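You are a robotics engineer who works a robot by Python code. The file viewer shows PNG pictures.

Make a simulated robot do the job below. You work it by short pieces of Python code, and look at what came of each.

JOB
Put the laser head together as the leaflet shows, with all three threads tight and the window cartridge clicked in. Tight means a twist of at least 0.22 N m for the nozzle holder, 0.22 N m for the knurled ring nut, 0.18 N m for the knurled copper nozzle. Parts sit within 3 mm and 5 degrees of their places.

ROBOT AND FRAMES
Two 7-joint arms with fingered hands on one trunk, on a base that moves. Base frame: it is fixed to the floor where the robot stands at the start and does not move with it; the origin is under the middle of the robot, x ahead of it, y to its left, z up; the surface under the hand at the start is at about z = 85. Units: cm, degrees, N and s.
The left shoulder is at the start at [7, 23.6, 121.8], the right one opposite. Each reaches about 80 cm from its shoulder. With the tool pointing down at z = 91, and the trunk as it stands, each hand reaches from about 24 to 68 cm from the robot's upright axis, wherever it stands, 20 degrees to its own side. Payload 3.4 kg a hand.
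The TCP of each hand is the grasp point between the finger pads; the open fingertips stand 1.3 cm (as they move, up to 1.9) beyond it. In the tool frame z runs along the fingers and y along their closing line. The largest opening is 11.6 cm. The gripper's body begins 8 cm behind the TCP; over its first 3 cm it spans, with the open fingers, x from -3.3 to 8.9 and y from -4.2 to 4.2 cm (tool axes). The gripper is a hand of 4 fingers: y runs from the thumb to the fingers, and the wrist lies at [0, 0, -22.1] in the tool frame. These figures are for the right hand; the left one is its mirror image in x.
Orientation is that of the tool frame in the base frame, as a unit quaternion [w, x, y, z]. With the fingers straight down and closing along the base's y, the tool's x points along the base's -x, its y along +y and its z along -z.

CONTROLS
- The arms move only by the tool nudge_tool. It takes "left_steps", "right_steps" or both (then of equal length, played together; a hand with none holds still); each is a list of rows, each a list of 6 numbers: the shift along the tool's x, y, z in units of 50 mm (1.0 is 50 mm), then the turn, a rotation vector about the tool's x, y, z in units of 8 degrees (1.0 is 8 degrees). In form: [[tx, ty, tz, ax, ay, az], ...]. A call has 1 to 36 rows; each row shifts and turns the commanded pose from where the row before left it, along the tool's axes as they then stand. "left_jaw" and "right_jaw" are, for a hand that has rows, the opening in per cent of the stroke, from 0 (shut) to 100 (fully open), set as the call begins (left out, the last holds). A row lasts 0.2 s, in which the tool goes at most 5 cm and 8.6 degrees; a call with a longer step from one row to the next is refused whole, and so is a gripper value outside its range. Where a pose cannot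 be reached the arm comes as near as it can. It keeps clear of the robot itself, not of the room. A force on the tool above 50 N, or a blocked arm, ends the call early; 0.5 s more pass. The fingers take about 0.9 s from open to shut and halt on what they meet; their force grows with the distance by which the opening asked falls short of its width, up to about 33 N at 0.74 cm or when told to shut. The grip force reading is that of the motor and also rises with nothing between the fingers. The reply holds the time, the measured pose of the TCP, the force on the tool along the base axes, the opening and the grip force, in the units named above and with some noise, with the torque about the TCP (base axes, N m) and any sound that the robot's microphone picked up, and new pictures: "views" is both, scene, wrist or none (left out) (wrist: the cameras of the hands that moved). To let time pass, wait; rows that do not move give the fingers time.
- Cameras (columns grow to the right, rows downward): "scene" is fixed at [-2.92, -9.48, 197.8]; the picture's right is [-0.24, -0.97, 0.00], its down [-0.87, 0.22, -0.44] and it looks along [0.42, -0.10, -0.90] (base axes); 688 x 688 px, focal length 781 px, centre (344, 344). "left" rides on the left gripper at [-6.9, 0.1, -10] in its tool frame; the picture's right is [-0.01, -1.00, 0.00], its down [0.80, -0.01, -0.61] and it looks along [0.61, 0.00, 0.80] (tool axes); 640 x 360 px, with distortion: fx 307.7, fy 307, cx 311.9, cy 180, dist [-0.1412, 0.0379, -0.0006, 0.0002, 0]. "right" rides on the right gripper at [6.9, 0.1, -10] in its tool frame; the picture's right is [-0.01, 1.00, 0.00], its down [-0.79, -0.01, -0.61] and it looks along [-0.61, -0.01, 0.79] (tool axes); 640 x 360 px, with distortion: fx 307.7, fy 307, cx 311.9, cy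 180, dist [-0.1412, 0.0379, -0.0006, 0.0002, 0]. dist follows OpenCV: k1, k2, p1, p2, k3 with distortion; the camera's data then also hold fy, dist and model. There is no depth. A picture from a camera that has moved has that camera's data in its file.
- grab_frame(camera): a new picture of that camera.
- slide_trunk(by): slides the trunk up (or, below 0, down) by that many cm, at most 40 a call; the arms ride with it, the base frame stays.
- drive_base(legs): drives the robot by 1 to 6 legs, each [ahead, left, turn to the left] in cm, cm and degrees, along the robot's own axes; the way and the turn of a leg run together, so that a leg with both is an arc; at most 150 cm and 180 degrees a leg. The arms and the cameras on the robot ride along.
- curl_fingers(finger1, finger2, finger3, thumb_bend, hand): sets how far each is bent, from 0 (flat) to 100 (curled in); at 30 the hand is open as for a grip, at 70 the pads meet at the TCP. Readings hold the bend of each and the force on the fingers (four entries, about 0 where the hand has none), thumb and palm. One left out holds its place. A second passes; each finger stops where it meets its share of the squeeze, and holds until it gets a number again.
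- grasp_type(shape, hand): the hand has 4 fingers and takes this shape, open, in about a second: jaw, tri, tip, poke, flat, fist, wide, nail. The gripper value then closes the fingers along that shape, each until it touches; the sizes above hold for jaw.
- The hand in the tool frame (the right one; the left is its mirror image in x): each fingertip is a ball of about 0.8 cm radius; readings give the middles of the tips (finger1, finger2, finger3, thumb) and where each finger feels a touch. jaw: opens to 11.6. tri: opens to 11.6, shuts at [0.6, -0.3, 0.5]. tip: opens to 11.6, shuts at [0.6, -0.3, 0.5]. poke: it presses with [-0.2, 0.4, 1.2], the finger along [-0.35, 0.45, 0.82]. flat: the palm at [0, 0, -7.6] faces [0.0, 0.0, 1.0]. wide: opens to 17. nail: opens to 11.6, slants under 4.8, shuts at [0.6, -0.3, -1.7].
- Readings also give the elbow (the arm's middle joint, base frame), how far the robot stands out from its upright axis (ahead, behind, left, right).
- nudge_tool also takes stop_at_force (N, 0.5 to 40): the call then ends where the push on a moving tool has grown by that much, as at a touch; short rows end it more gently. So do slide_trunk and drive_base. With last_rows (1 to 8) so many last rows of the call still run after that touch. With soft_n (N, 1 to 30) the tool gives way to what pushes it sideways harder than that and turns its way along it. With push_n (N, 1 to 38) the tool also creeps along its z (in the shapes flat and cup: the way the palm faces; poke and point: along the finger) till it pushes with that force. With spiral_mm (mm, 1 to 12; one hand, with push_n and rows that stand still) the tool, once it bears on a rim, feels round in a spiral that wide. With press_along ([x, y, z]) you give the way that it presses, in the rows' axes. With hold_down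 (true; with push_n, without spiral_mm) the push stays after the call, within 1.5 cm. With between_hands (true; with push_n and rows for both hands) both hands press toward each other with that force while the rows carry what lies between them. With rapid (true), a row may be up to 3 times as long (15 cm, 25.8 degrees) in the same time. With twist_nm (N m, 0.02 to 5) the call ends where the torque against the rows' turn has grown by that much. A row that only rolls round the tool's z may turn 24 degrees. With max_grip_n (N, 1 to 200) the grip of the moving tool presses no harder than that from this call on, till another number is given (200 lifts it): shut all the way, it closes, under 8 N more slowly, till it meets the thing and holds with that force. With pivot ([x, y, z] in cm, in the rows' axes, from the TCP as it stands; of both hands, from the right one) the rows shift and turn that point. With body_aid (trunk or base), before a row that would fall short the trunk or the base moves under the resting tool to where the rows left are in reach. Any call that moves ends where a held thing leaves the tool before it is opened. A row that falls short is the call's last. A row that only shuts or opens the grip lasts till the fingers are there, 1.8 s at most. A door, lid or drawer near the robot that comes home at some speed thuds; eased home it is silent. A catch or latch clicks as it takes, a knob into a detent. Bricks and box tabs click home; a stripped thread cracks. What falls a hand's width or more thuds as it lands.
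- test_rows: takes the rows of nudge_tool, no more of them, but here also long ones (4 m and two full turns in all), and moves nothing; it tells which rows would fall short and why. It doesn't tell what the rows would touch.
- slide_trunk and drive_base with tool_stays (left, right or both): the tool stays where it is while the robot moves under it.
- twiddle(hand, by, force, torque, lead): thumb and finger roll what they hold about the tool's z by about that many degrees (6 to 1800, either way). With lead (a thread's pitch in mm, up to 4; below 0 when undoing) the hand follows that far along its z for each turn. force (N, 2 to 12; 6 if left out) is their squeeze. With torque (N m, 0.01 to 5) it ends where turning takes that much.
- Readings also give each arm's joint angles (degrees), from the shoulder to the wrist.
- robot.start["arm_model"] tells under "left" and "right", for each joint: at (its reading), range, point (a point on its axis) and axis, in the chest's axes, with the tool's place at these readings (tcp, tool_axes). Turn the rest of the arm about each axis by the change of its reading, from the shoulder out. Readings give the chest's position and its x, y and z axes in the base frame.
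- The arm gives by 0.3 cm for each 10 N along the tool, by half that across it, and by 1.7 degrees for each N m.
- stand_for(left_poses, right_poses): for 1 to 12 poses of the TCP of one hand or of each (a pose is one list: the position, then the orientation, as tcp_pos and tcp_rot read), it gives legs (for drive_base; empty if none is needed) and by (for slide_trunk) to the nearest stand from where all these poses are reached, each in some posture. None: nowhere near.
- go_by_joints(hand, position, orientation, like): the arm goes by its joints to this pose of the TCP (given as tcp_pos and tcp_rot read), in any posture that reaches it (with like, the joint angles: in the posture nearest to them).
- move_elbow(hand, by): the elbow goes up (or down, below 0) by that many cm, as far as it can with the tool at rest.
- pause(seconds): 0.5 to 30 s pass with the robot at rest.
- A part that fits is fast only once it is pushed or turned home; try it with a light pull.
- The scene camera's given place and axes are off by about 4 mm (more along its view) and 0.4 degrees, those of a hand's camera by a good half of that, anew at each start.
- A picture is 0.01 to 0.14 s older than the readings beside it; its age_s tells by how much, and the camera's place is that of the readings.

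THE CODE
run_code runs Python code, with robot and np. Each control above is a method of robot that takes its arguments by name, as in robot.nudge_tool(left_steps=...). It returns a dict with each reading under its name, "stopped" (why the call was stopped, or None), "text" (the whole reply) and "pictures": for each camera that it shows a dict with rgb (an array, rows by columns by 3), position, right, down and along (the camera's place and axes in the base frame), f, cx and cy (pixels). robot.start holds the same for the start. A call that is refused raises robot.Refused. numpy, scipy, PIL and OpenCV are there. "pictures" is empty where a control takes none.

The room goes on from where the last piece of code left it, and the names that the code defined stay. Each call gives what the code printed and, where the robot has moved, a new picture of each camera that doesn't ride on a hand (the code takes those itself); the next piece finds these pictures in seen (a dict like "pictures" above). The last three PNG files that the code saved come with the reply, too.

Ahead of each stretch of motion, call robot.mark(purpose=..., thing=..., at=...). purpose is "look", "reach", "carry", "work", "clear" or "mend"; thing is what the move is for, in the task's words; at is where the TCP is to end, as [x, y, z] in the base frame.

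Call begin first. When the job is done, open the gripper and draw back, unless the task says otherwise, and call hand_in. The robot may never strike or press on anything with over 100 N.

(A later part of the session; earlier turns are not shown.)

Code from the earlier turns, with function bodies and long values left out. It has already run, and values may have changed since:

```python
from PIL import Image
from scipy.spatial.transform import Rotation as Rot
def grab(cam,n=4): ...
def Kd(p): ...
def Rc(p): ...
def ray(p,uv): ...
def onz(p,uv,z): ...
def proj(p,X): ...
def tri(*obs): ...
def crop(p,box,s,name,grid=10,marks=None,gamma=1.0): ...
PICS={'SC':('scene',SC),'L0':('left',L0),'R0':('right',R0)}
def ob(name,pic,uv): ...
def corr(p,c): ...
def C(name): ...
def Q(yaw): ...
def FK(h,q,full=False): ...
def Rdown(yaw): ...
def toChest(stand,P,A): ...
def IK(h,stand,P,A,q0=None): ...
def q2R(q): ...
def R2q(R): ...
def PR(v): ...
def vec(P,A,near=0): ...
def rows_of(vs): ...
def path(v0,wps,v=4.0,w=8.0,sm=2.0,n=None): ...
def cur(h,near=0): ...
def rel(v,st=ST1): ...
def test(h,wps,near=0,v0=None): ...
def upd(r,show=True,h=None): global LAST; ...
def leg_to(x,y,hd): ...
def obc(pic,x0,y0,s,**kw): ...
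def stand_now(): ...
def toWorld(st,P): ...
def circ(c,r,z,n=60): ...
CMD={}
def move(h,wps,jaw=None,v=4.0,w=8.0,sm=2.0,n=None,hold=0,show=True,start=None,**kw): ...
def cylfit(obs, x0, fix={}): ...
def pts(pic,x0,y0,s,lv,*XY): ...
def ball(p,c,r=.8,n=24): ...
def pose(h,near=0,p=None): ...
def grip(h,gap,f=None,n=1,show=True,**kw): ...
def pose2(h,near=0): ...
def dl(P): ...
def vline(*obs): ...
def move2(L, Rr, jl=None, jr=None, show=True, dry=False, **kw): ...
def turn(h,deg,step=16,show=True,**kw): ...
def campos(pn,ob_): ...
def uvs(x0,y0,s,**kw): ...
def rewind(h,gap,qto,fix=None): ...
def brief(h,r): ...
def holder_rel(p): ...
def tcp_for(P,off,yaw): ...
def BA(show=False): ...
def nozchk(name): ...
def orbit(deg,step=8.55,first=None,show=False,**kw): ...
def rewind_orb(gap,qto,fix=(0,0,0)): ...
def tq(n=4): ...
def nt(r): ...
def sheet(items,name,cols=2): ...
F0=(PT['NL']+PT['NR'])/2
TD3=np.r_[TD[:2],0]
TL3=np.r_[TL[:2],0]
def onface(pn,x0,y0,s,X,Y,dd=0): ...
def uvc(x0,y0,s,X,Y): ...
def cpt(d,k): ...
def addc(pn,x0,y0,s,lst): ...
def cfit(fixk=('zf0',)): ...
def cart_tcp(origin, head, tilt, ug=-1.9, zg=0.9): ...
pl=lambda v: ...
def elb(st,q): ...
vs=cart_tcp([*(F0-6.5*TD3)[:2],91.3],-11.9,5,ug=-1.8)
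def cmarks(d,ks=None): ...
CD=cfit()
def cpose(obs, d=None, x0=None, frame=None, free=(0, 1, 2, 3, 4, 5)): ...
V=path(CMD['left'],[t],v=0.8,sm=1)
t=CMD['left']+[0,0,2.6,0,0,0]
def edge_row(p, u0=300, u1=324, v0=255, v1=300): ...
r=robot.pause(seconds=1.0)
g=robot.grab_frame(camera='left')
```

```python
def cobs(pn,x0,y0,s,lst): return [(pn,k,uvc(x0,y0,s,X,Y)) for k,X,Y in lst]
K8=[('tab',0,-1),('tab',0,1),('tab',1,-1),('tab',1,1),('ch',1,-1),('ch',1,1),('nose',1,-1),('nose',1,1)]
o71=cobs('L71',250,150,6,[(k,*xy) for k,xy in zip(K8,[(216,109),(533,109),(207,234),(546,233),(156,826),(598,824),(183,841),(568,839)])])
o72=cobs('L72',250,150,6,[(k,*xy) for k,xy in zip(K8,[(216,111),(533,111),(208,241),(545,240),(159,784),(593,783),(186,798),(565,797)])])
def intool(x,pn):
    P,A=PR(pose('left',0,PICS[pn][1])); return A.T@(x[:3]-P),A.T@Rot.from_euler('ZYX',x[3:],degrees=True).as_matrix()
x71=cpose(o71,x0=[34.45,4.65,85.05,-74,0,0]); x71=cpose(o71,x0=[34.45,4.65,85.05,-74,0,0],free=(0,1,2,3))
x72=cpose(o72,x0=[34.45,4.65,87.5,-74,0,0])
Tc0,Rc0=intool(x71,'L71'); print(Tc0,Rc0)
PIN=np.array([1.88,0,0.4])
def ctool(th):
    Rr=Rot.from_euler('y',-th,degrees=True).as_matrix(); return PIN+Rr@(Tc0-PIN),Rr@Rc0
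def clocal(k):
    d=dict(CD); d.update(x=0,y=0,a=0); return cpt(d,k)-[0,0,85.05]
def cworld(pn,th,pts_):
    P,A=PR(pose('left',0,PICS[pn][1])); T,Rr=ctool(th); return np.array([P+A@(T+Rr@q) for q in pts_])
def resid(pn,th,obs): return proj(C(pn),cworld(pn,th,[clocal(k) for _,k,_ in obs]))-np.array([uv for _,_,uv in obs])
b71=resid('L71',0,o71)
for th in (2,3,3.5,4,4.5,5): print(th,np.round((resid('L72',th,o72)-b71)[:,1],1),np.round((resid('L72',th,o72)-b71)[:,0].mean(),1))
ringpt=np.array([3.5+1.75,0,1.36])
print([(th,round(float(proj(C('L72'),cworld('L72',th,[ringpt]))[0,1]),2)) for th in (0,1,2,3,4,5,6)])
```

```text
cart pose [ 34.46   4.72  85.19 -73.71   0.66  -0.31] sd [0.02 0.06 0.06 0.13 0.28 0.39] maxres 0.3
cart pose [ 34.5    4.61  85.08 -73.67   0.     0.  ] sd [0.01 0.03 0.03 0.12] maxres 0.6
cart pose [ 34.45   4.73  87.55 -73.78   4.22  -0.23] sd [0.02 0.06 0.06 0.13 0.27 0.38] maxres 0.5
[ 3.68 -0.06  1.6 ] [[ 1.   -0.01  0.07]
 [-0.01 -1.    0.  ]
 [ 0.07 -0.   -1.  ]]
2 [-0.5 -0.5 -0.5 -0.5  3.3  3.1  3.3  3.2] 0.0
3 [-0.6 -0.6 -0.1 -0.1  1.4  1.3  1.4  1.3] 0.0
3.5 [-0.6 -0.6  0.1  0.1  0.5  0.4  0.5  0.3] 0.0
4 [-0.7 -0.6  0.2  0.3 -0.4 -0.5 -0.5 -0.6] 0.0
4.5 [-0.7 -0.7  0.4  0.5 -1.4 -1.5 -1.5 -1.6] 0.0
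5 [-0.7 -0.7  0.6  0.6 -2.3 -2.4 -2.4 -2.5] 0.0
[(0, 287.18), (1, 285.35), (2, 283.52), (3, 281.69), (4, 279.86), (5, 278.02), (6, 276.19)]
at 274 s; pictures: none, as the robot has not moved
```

```python
def cart_target(dn,l=0,zu=91.3,pitch=0,th=3.7,head=-11.9):
    # dn: distance of the flange's inner face from the body's face
    T,Rr=ctool(th); Rw=Rot.from_euler('ZYX',[head,pitch,0],degrees=True).as_matrix(); A=Rw@Rr.T
    O=F0-dn*TD3+l*TL3; O[2]=zu
    return vec(O-A@T,A,168)
vs=cart_target(6.7); vh=cart_target(0); print(vs,vh)
wps=[[30.5,5.2,92.5,112,-4.5,-2],[25.5,-3.5,93.6,134,-4,-4.5],[22.4,-14,93.2,159,-2.6,-6.8],vs-np.r_[0.7*TD3,0,0,0],vs]
print(test('left',wps+[vh],v0=CMD['left']))
robot.mark(purpose='carry',thing='window cartridge',at=[float(x) for x in vs[:3]])
r=move('left',wps,v=[2,2.6,2.6,1.8,0.5],w=6,sm=3,hold=1,show=True)
PICS['L73']=('left',grab('left',6)); p=C('L73'); print(pose('left',168,PICS['L73'][1]),edge_row(p))
Image.fromarray(p['rgb']).resize((1280,720),Image.BICUBIC).save('a.png')
def slotpts(z0=91.22,z1=92.72,hw=2.35): return np.array([np.r_[(F0+s*hw*TL3)[:2],z] for s in(-1,1) for z in(z0,z1)])
crop(p,(240,230,390,360),9,'b.png',marks=proj(p,slotpts()),gamma=.8)
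```

```text
[ 23.41 -21.22  92.51 167.59  -1.76  -7.47] [ 29.97 -22.61  92.51 167.59  -1.76  -7.47]
every row is in reach
left fingertips at the last pose, as now bent (base frame): [[28.1, -22.7, 91.9], [31.5, -24.7, 92.3], [32.2, -21.3, 92.2], [28.3, -21.7, 91.9]]
clock: 280.6
left_tcp_pos: [23.57, -21.22, 92.32]
left_tcp_rot: [0.006, 0.992, -0.107, 0.065]
left_ft_force: [-0.3, 0.9, -0.7]
left_moment: [0.04, 0.02, -0.03]
left_finger_gap: 0.95
left_grip_force: 23.3
left_shape: tri
left_bend: [72.0, 64.0, 64.0, 76.0]
left_finger forces: [0.0, 20.5, 20.5, 0.0, 0.0, 0.1]
left_fingertips: [[-1.86, 0.46, 0.2], [1.84, 1.67, 0.38], [1.86, -1.68, 0.4], [-1.89, -0.48, 0.17]]
left_touch: [-, [1.93, 1.2, 0.38], [1.92, -1.22, 0.48], -]
left_joint angles: [77.7, 9.9, -89.2, 85.1, -109.3, 85.1, 160.5]
left_elbow: [13.31, 9.5, 116.12]
left joints allow a turn about the tool's z of: [330.0, -10.0]
robot x, y, heading: [-23.39, -12.14, -6.7]
stops so far: 1
rows 21 cmd [ 23.41 -21.22  92.51 167.59  -1.76  -7.47] meas [ 23.57 -21.22  92.32 167.69  -1.48  -7.34]
[ 23.35 -21.17  92.39 167.76  -1.63  -7.43] 271.3933102652826
at 281 s; pictures: scene, a.png, b.png
```

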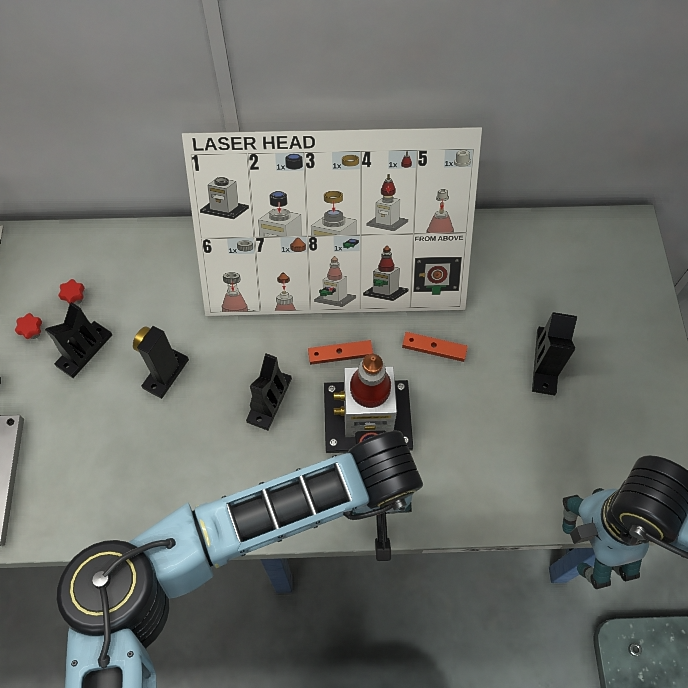

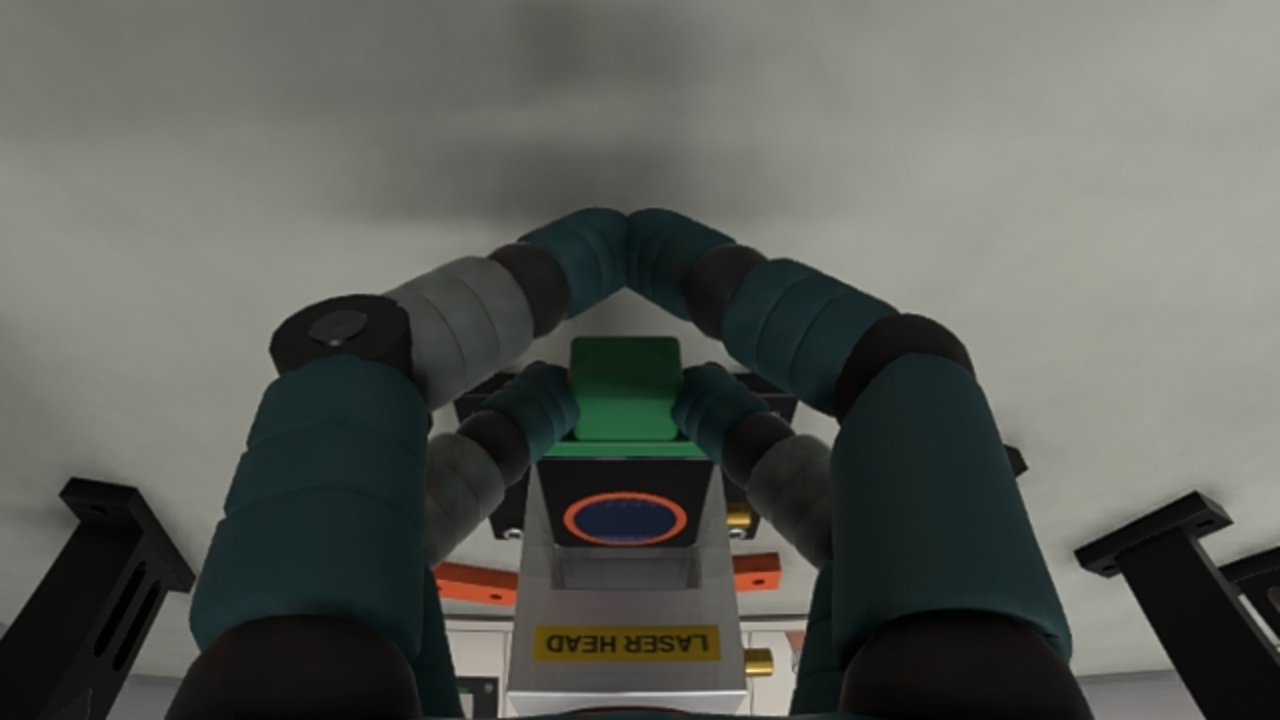

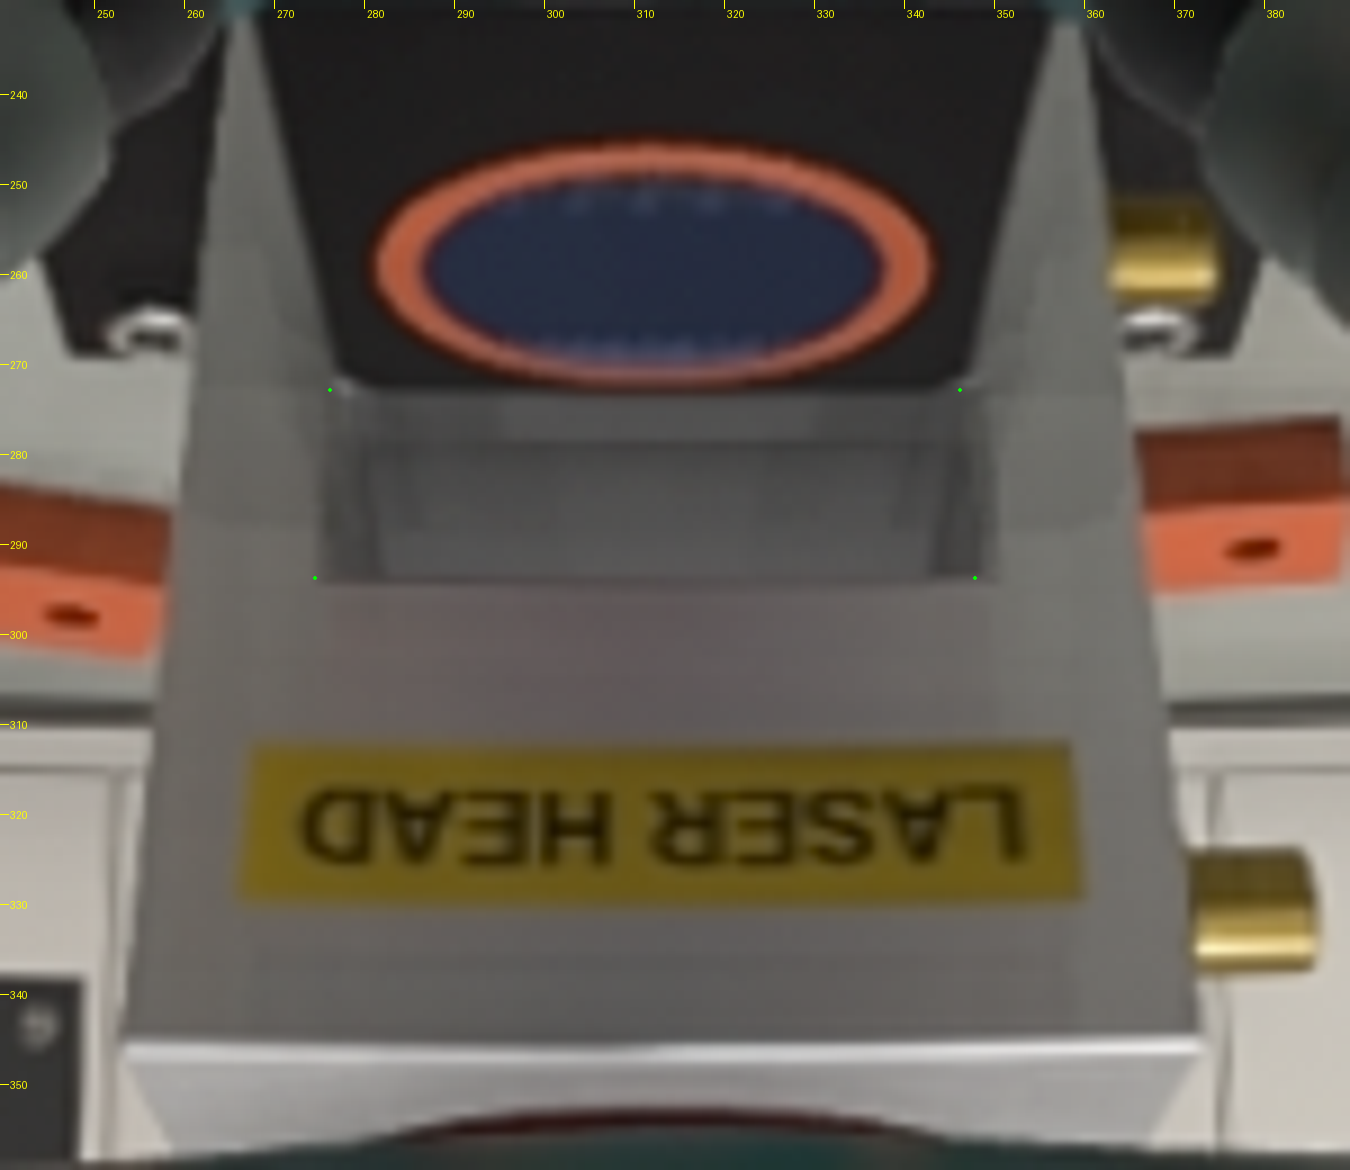

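```python
for nm,XY in [('NR',(118,1043)),('NL',(1205,1037)),('stR',(315,585)),('stL',(1000,582)),('sbR',(330,392)),('sbL',(988,390)),('lab',(250,745)),('lab',(1072,742)),('lab',(235,903)),('lab',(1085,901))]: print(nm,onface('L73',240,230,9,*XY))
def droop(pn):
    e=edge_row(PICS[pn][1],v0=245); ths=np.arange(-4,25,1.); rows=[float(proj(C(pn),cworld(pn,th,[ringpt]))[0,1]) for th in ths]
    return float(np.interp(-e,-np.array(rows),ths))
def report(pn):
    th=droop(pn); X=cworld(pn,th,[[5.65,0,0.03],[5.65,0,1.31],[0,0,0.67]])
    P,A=PR(pose('left',0,PICS[pn][1])); T,Rr=ctool(th); ang=Rot.from_matrix(A@Rr).as_euler('ZYX',degrees=True)
    print('droop',round(th,2),'head/pitch/roll',np.round(ang,2),'| d,l,z nose bottom, nose top, flange mid',[np.round([(x-F0)@TD3,(x-F0)@TL3,x[2]],2) for x in X]); return th
th=report('L73')
p=C('L73'); crop(p,(255,215,370,305),12,'b.png',marks=proj(p,cworld('L73',th,[clocal(k) for k in K8])),gamma=.55)
```

```text
NR [-3.39 95.97]
NL [ 3.62 95.94]
stR [-2.35 92.77]
stL [ 2.53 92.75]
sbR [-2.35 91.24]
sbL [ 2.56 91.22]
lab [-2.71 93.95]
lab [ 2.93 93.94]
lab [-2.72 95.04]
lab [ 2.92 95.03]
droop 8.6 head/pitch/roll [-11.72   4.97   0.14] | d,l,z nose bottom, nose top, flange mid [array([-1.24,  0.07, 90.56]), array([-1.13,  0.06, 91.83]), array([-6.81,  0.05, 91.68])]
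at 281 s; pictures: b.png
```

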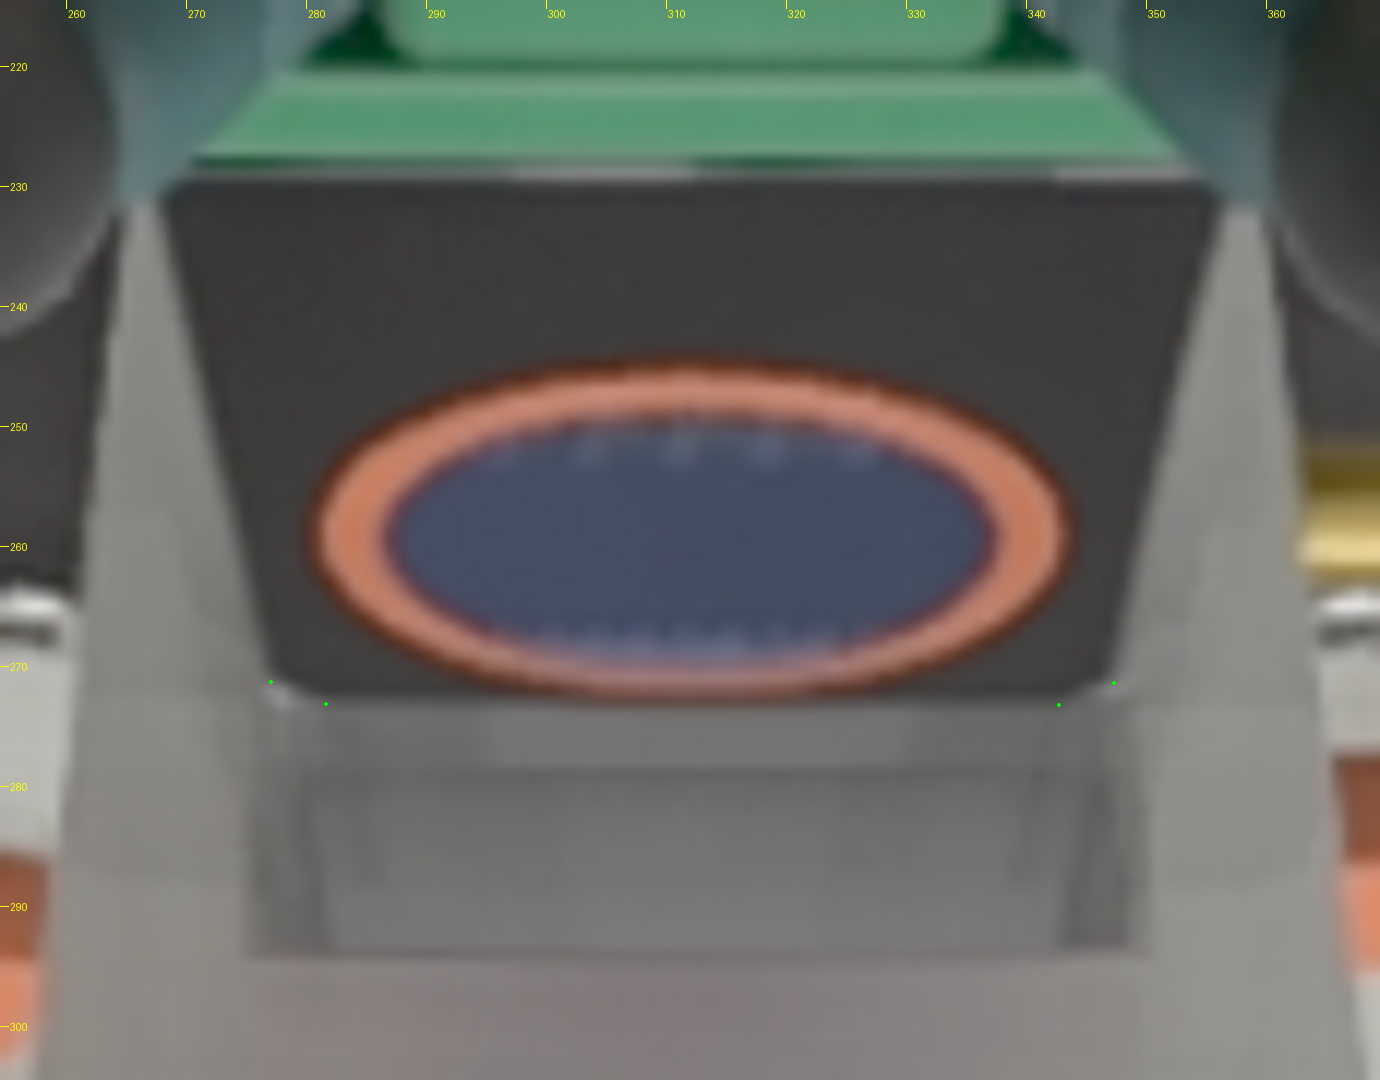

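```python
act=pose('left',168,PICS['L73'][1])
tg=cart_target(6.05,l=0.1,zu=91.33,th=9.6); print(act,tg)
t=CMD['left']+(tg-act); print(t)
vh2=cart_target(0,l=0.1,zu=91.33,th=9.6)
print(test('left',[t,vh2],v0=CMD['left']))
r=move('left',[t],v=0.4,w=2.0,sm=1,hold=1,show=False); brief('left',r); print(r['left_joint angles'])
def look(pn):
    PICS[pn]=('left',grab('left',6)); p=C(pn); print(pose('left',168,PICS[pn][1])); th=report(pn)
    crop(p,(245,225,380,350),10,'b.png',marks=np.r_[proj(p,cworld(pn,th,[clocal(k) for k in K8])),proj(p,slotpts(91.23,92.76,2.44)),proj(p,[F0+3.5*TL3,F0-3.5*TL3])],gamma=.6); return th
th=look('L74')
```

```text
[ 23.35 -21.17  92.39 167.76  -1.63  -7.43] [ 24.07 -21.26  92.35 167.59  -3.03 -13.23]
[ 24.13 -21.31  92.47 167.42  -3.16 -13.27]
every row is in reach
left fingertips at the last pose, as now bent (base frame): [[28.1, -22.6, 91.6], [31.5, -24.6, 92.3], [32.3, -21.2, 92.3], [28.4, -21.6, 91.6]]
rows 5 cmd [ 24.13 -21.31  92.47 167.42  -3.16 -13.27] meas [ 24.13 -21.46  92.32 167.17  -3.   -13.3 ]
  F [-0.7, -0.1, -1.2] M [0.0, -0.01, 0.01] gap 0.95 ff [0.1, 20.6, 20.5, 0.0, 0.0, 0.0] q7 163.7 clock 284.5 | None | ["left joints allow a turn about the tool's z of: [340.0, -10.0]"]
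[78.1, 11.3, -90.9, 89.2, -114.9, 82.6, 163.7]
[ 24.   -21.5   92.38 167.25  -3.03 -13.27]
droop -4.0 head/pitch/roll [-12.21 -13.63  -0.03] | d,l,z nose bottom, nose top, flange mid [array([-0.38, -0.2 , 93.2 ]), array([-0.68, -0.2 , 94.45]), array([-6.02, -0.17, 92.49])]
at 285 s; pictures: scene, b.png
```

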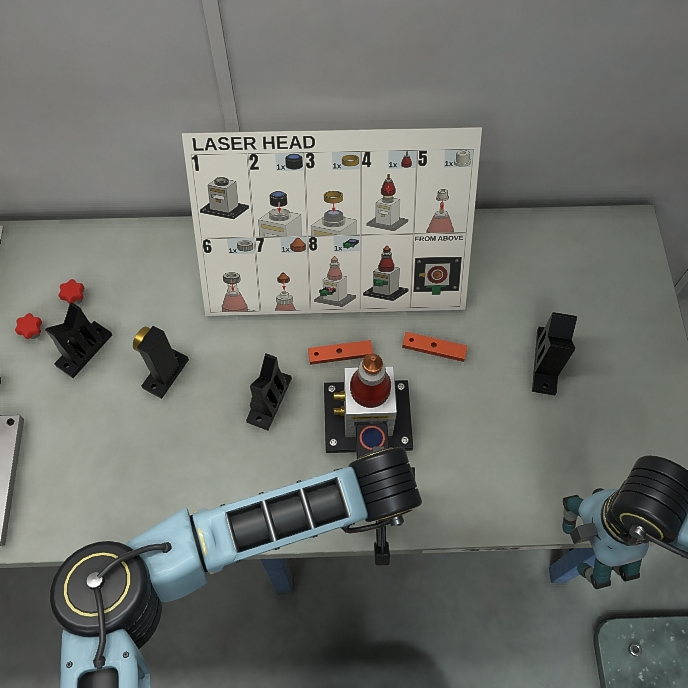

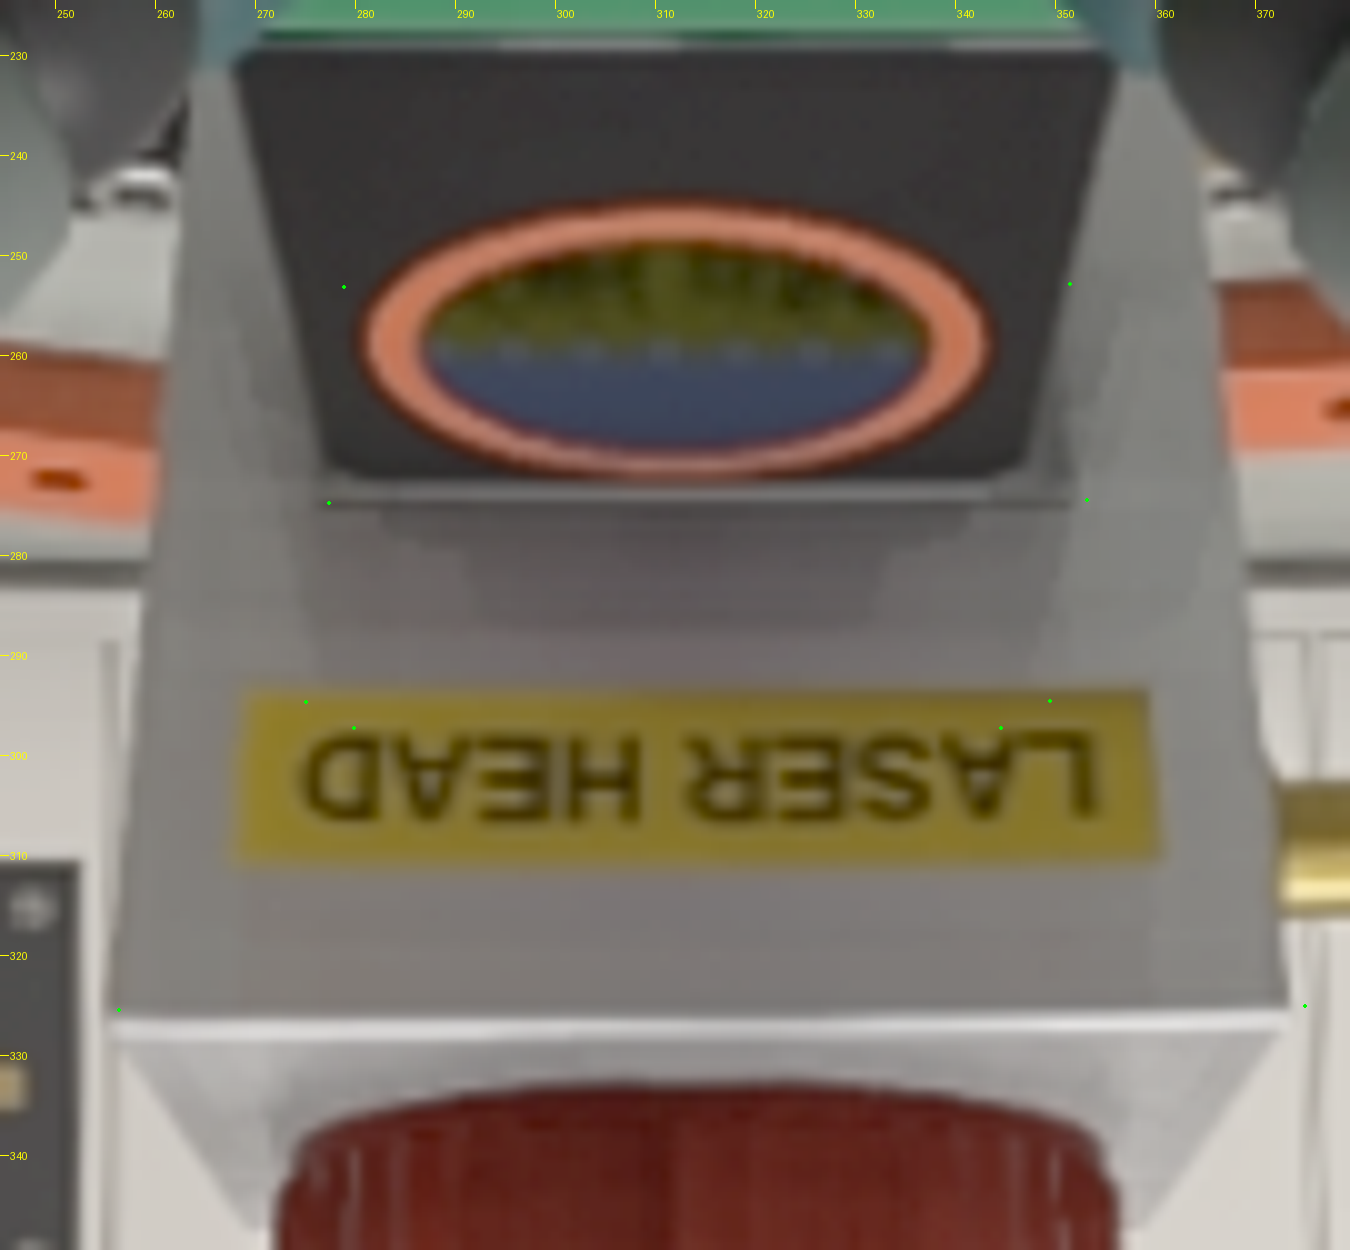

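```python
def droop(pn):
    e=edge_row(PICS[pn][1],v0=252,v1=286); ths=np.arange(-4,25,1.); rows=[float(proj(C(pn),cworld(pn,th,[ringpt]))[0,1]) for th in ths]
    return float(np.interp(-e,-np.array(rows),ths))
th=report('L74')
for nm,XY in [('NR',(105,1020)),('NL',(1290,1008)),('stR',(318,505)),('stL',(1075,503)),('lab',(243,690)),('lab',(1150,688)),('lab',(232,867)),('lab',(1163,861))]: print(nm,onface('L74',245,225,10,*XY))
p=C('L74'); crop(p,(265,245,362,290),14,'b.png',marks=np.r_[proj(p,cworld('L74',th,[clocal(k) for k in K8]))],gamma=.55)
```

```text
droop 8.81 head/pitch/roll [-12.24  -0.82   0.09] | d,l,z nose bottom, nose top, flange mid [array([-0.4 , -0.2 , 91.51]), array([-0.42, -0.2 , 92.79]), array([-6.06, -0.17, 92.07])]
NR [-3.58 96.02]
NL [ 3.41 95.97]
stR [-2.51 92.78]
stL [ 2.36 92.78]
lab [-2.91 94.  ]
lab [ 2.74 94.01]
lab [-2.89 95.1 ]
lab [ 2.73 95.08]
at 285 s; pictures: b.png
```

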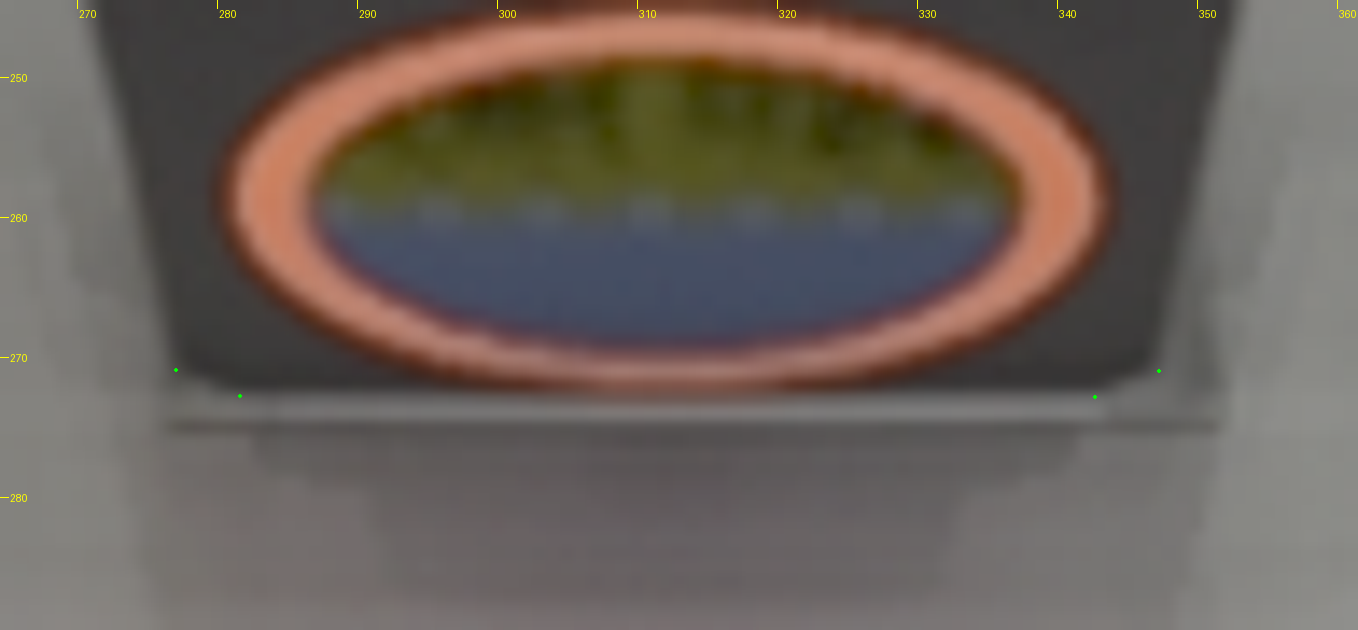

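```python
act=pose('left',168,PICS['L74'][1])
tg=cart_target(6.0,l=-0.07,zu=91.37,th=8.8); d=tg-act; print(act,tg,d)
t=CMD['left']+d; t2=t+np.r_[1.6*TD3,0,0,0]
robot.mark(purpose='work',thing='window cartridge',at=[float(x) for x in cart_target(0,th=8.8)[:3]])
V=np.r_[path(CMD['left'],[t],sm=0,n=2),path(t,[t2],v=0.2,sm=0)[1:]]
r=upd(robot.nudge_tool(left_steps=rows_of(V),stop_at_force=2.5),False); brief('left',r)
CMD['left']=V[-1].copy() if r['stopped'] is None else cur('left',168); print(CMD['left'],cur('left',168))
PICS['L75']=('left',grab('left',6)); p=C('L75'); print(pose('left',168,PICS['L75'][1]))
crop(p,(245,205,380,330),10,'b.png',marks=np.r_[proj(p,cworld('L75',8.8,[clocal(k) for k in K8])),proj(p,slotpts(91.23,92.76,2.44))],gamma=.6)
```

```text
[ 24.   -21.5   92.38 167.25  -3.03 -13.27] [ 24.08 -21.44  92.41 167.59  -2.86 -12.45] [0.08 0.06 0.03 0.35 0.16 0.81]
  F [0.1, -0.7, -0.9] M [0.02, 0.05, 0.03] gap 0.95 ff [0.0, 20.5, 20.5, 0.0, 0.1, 0.1] q7 160.2 clock 287.6 | None | ["left joints allow a turn about the tool's z of: [330.0, -40.0]"]
[ 25.77 -21.58  92.5  167.77  -3.   -12.46] [ 25.82 -21.69  92.47 167.75  -3.06 -12.38]
[ 25.81 -21.62  92.47 167.63  -2.91 -12.4 ]
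at 288 s; pictures: scene, b.png
```

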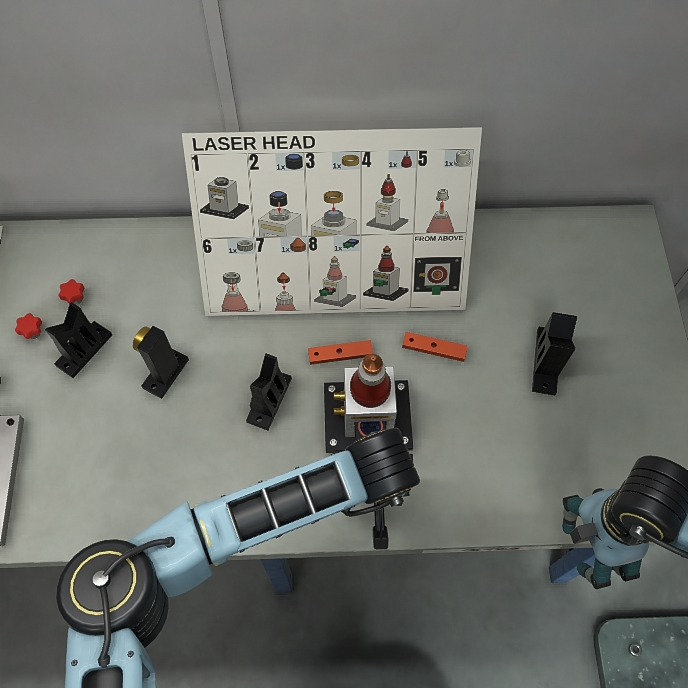

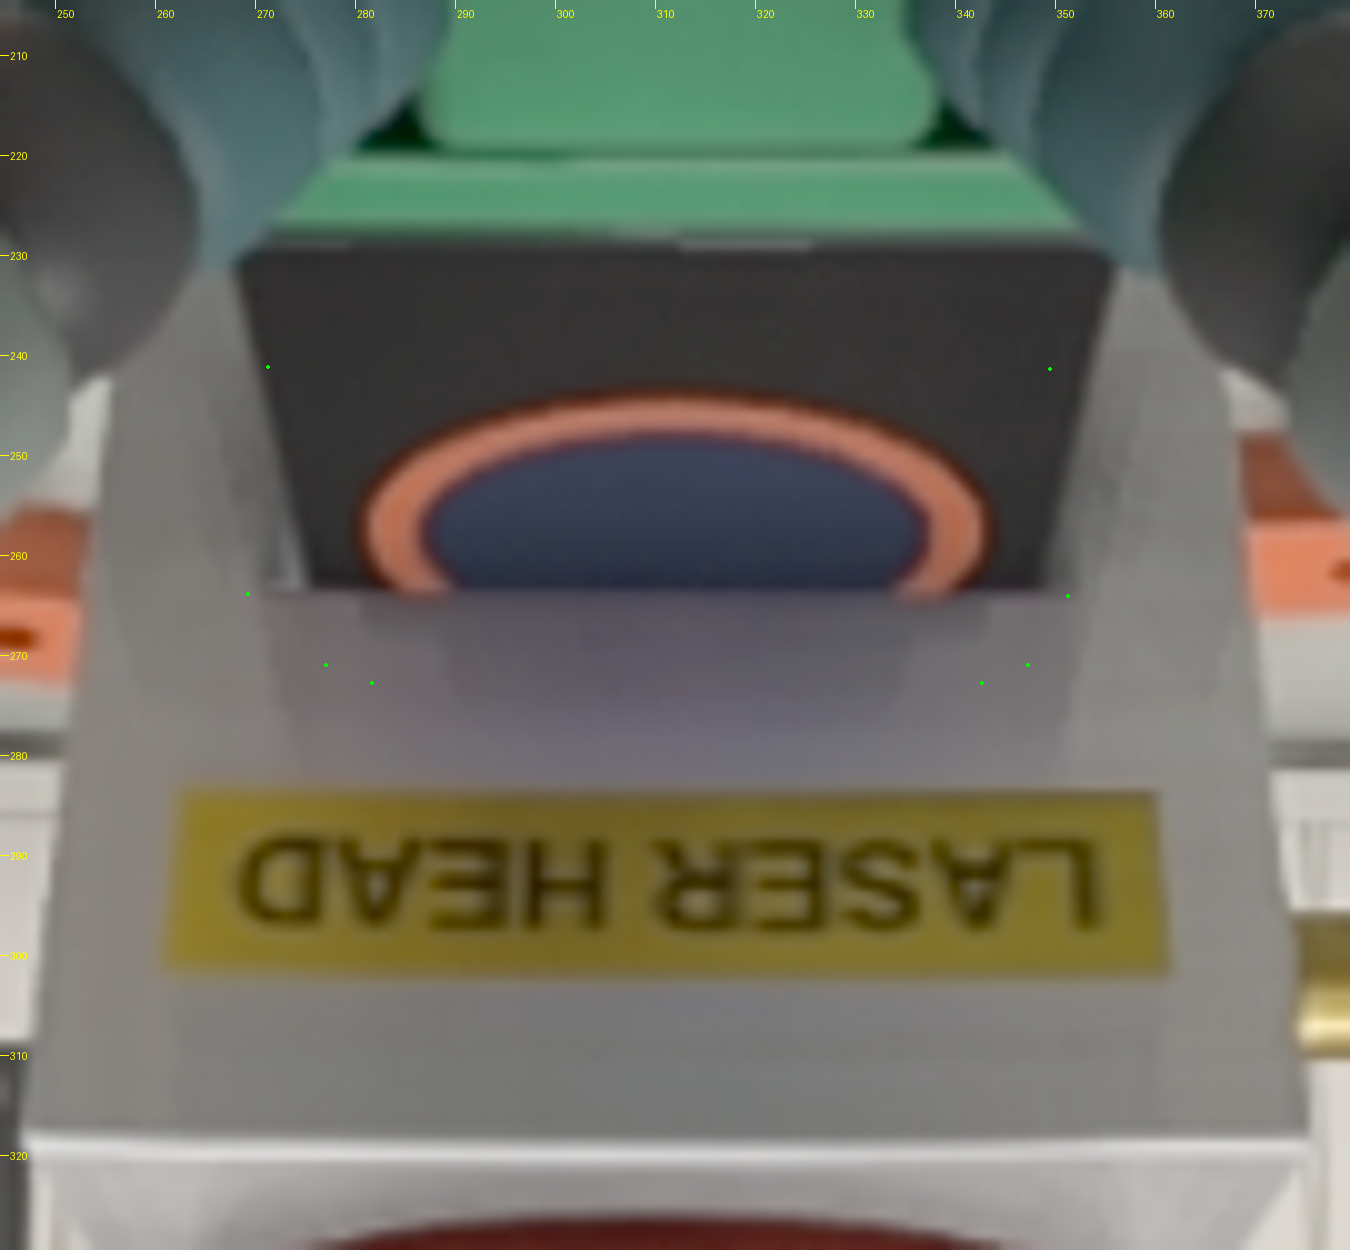

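```python
t1=CMD['left']+np.r_[3.5*TD3-0.05*TL3+[0,0,-0.08],0,0,0]; t2=t1+np.r_[1.3*TD3,0,0,0]
V=np.r_[path(CMD['left'],[t1],v=0.45,sm=0),path(t1,[t2],v=0.13,sm=0)[1:]]
r=upd(robot.nudge_tool(left_steps=rows_of(V),stop_at_force=14),True,'left')
CMD['left']=V[-1].copy() if r['stopped'] is None else cur('left',168); print(CMD['left'],cur('left',168))
PICS['L76']=('left',grab('left',6)); p=C('L76'); print(pose('left',168,PICS['L76'][1]))
X=cworld('L76',9,[[0,0,0.67]])[0]; print('flange d,l,z',(X-F0)@TD3,(X-F0)@TL3,X[2])
crop(p,(235,160,390,310),9,'b.png',marks=proj(p,slotpts(91.23,92.76,2.44)),gamma=.6)
```

```text
clock: 294.9
left_tcp_pos: [29.98, -22.64, 92.2]
left_tcp_rot: [0.013, 0.988, -0.107, 0.108]
left_ft_force: [-6.1, 1.6, 0.1]
left_moment: [0.02, 0.0, 0.02]
left_finger_gap: 0.95
left_grip_force: 24.7
left_shape: tri
left_bend: [72.0, 64.0, 64.0, 76.0]
left_finger forces: [0.0, 20.6, 21.3, 0.0, 0.1, 0.0]
left_fingertips: [[-1.86, 0.46, 0.2], [1.84, 1.67, 0.38], [1.86, -1.68, 0.4], [-1.89, -0.48, 0.17]]
left_touch: [-, [1.94, 1.22, 0.36], [1.94, -1.22, 0.38], -]
left_joint angles: [78.4, 4.4, -88.9, 69.3, -111.7, 79.7, 151.0]
left_elbow: [13.31, 6.62, 116.51]
left joints allow a turn about the tool's z of: [320.0, -20.0]
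robot x, y, heading: [-23.39, -12.14, -6.7]
heard: snap
stops so far: 1
stopped in row 19 (left hand): the force on the tool changed by as much as was asked; the commanded pose now lies on the row's line, as far along as the tool got
[ 29.98 -22.64  92.2  167.64  -2.82 -12.17] [ 29.98 -22.64  92.2  167.64  -2.82 -12.17]
[ 29.88 -22.55  92.27 167.58  -2.75 -12.15]
flange d,l,z -0.09722353281060003 0.03740981913987228 91.87287823557573
at 295 s; pictures: scene, b.png
```

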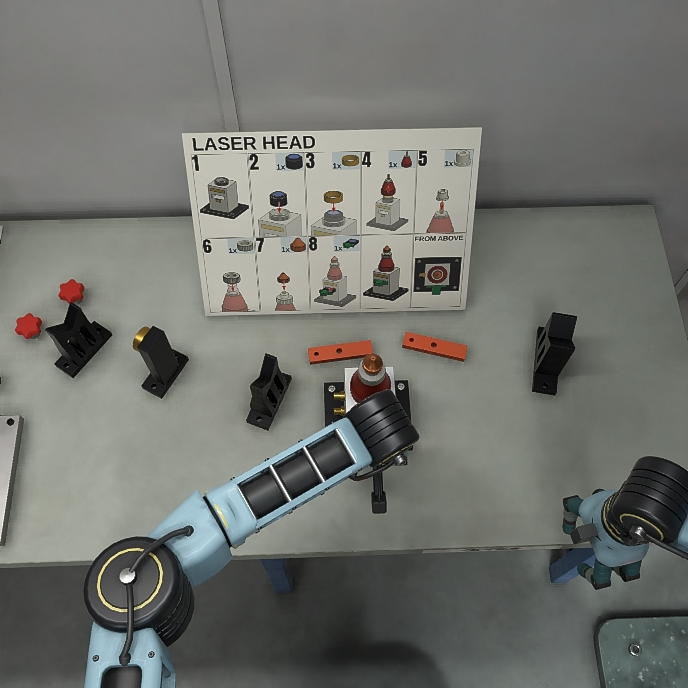

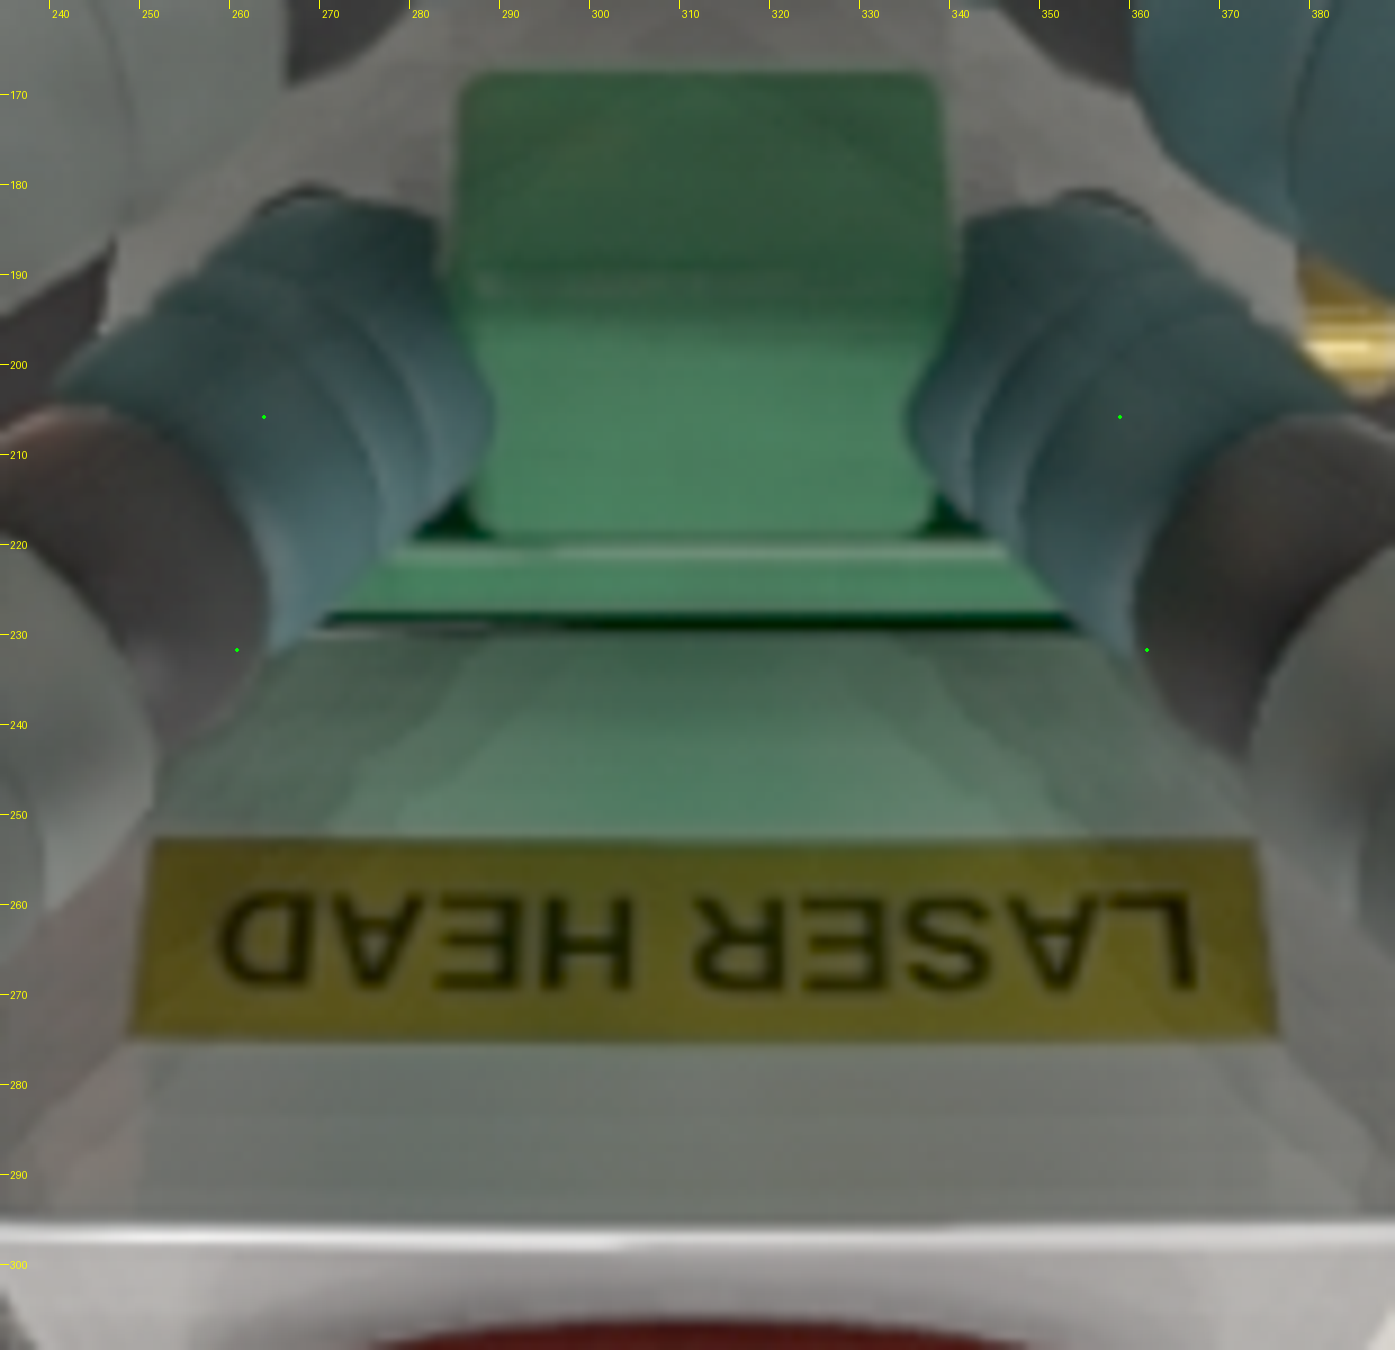

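```python
def fd(r): return round(float(np.dot(r.get('left_mean force',r['left_ft_force']),TD3)),2)
t=CMD['left']-np.r_[0.3*TD3,0,0,0]
V=path(CMD['left'],[t],v=0.075,sm=0)
r=upd(robot.nudge_tool(left_steps=rows_of(V)+[[0.]*6]*2,stop_at_force=9),True,'left'); print('force along insertion',fd(r))
CMD['left']=cur('left',168)
PICS['L77']=('left',grab('left',6)); print(pose('left',168,PICS['L77'][1]))
sheet([('L76',(262,200,362,260),12,.6),('L77',(262,200,362,260),12,.6)],'a.png',1)
```

```text
clock: 298.9
left_tcp_pos: [29.93, -22.62, 92.21]
left_tcp_rot: [0.013, 0.988, -0.107, 0.108]
left_ft_force: [1.3, -1.1, -0.5]
left_mean force: [-0.05, -0.78, -0.62]
left_moment: [-0.03, 0.03, 0.01]
left_finger_gap: 0.95
left_grip_force: 24.0
left_shape: tri
left_bend: [72.0, 64.0, 64.0, 76.0]
left_finger forces: [0.1, 20.9, 20.5, 0.1, 0.1, 0.0]
left_fingertips: [[-1.86, 0.46, 0.2], [1.84, 1.67, 0.38], [1.86, -1.68, 0.4], [-1.89, -0.48, 0.17]]
left_touch: [-, [1.89, 1.2, 0.43], [1.91, -1.23, 0.37], -]
left_joint angles: [78.5, 4.8, -88.9, 70.4, -111.9, 79.9, 151.6]
left_elbow: [13.35, 6.83, 116.62]
left joints allow a turn about the tool's z of: [320.0, -20.0]
robot x, y, heading: [-23.38, -12.14, -6.7]
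stops so far: 1
force along insertion 0.11
[ 29.89 -22.54  92.28 167.52  -2.89 -12.13]
at 299 s; pictures: scene, a.png
```

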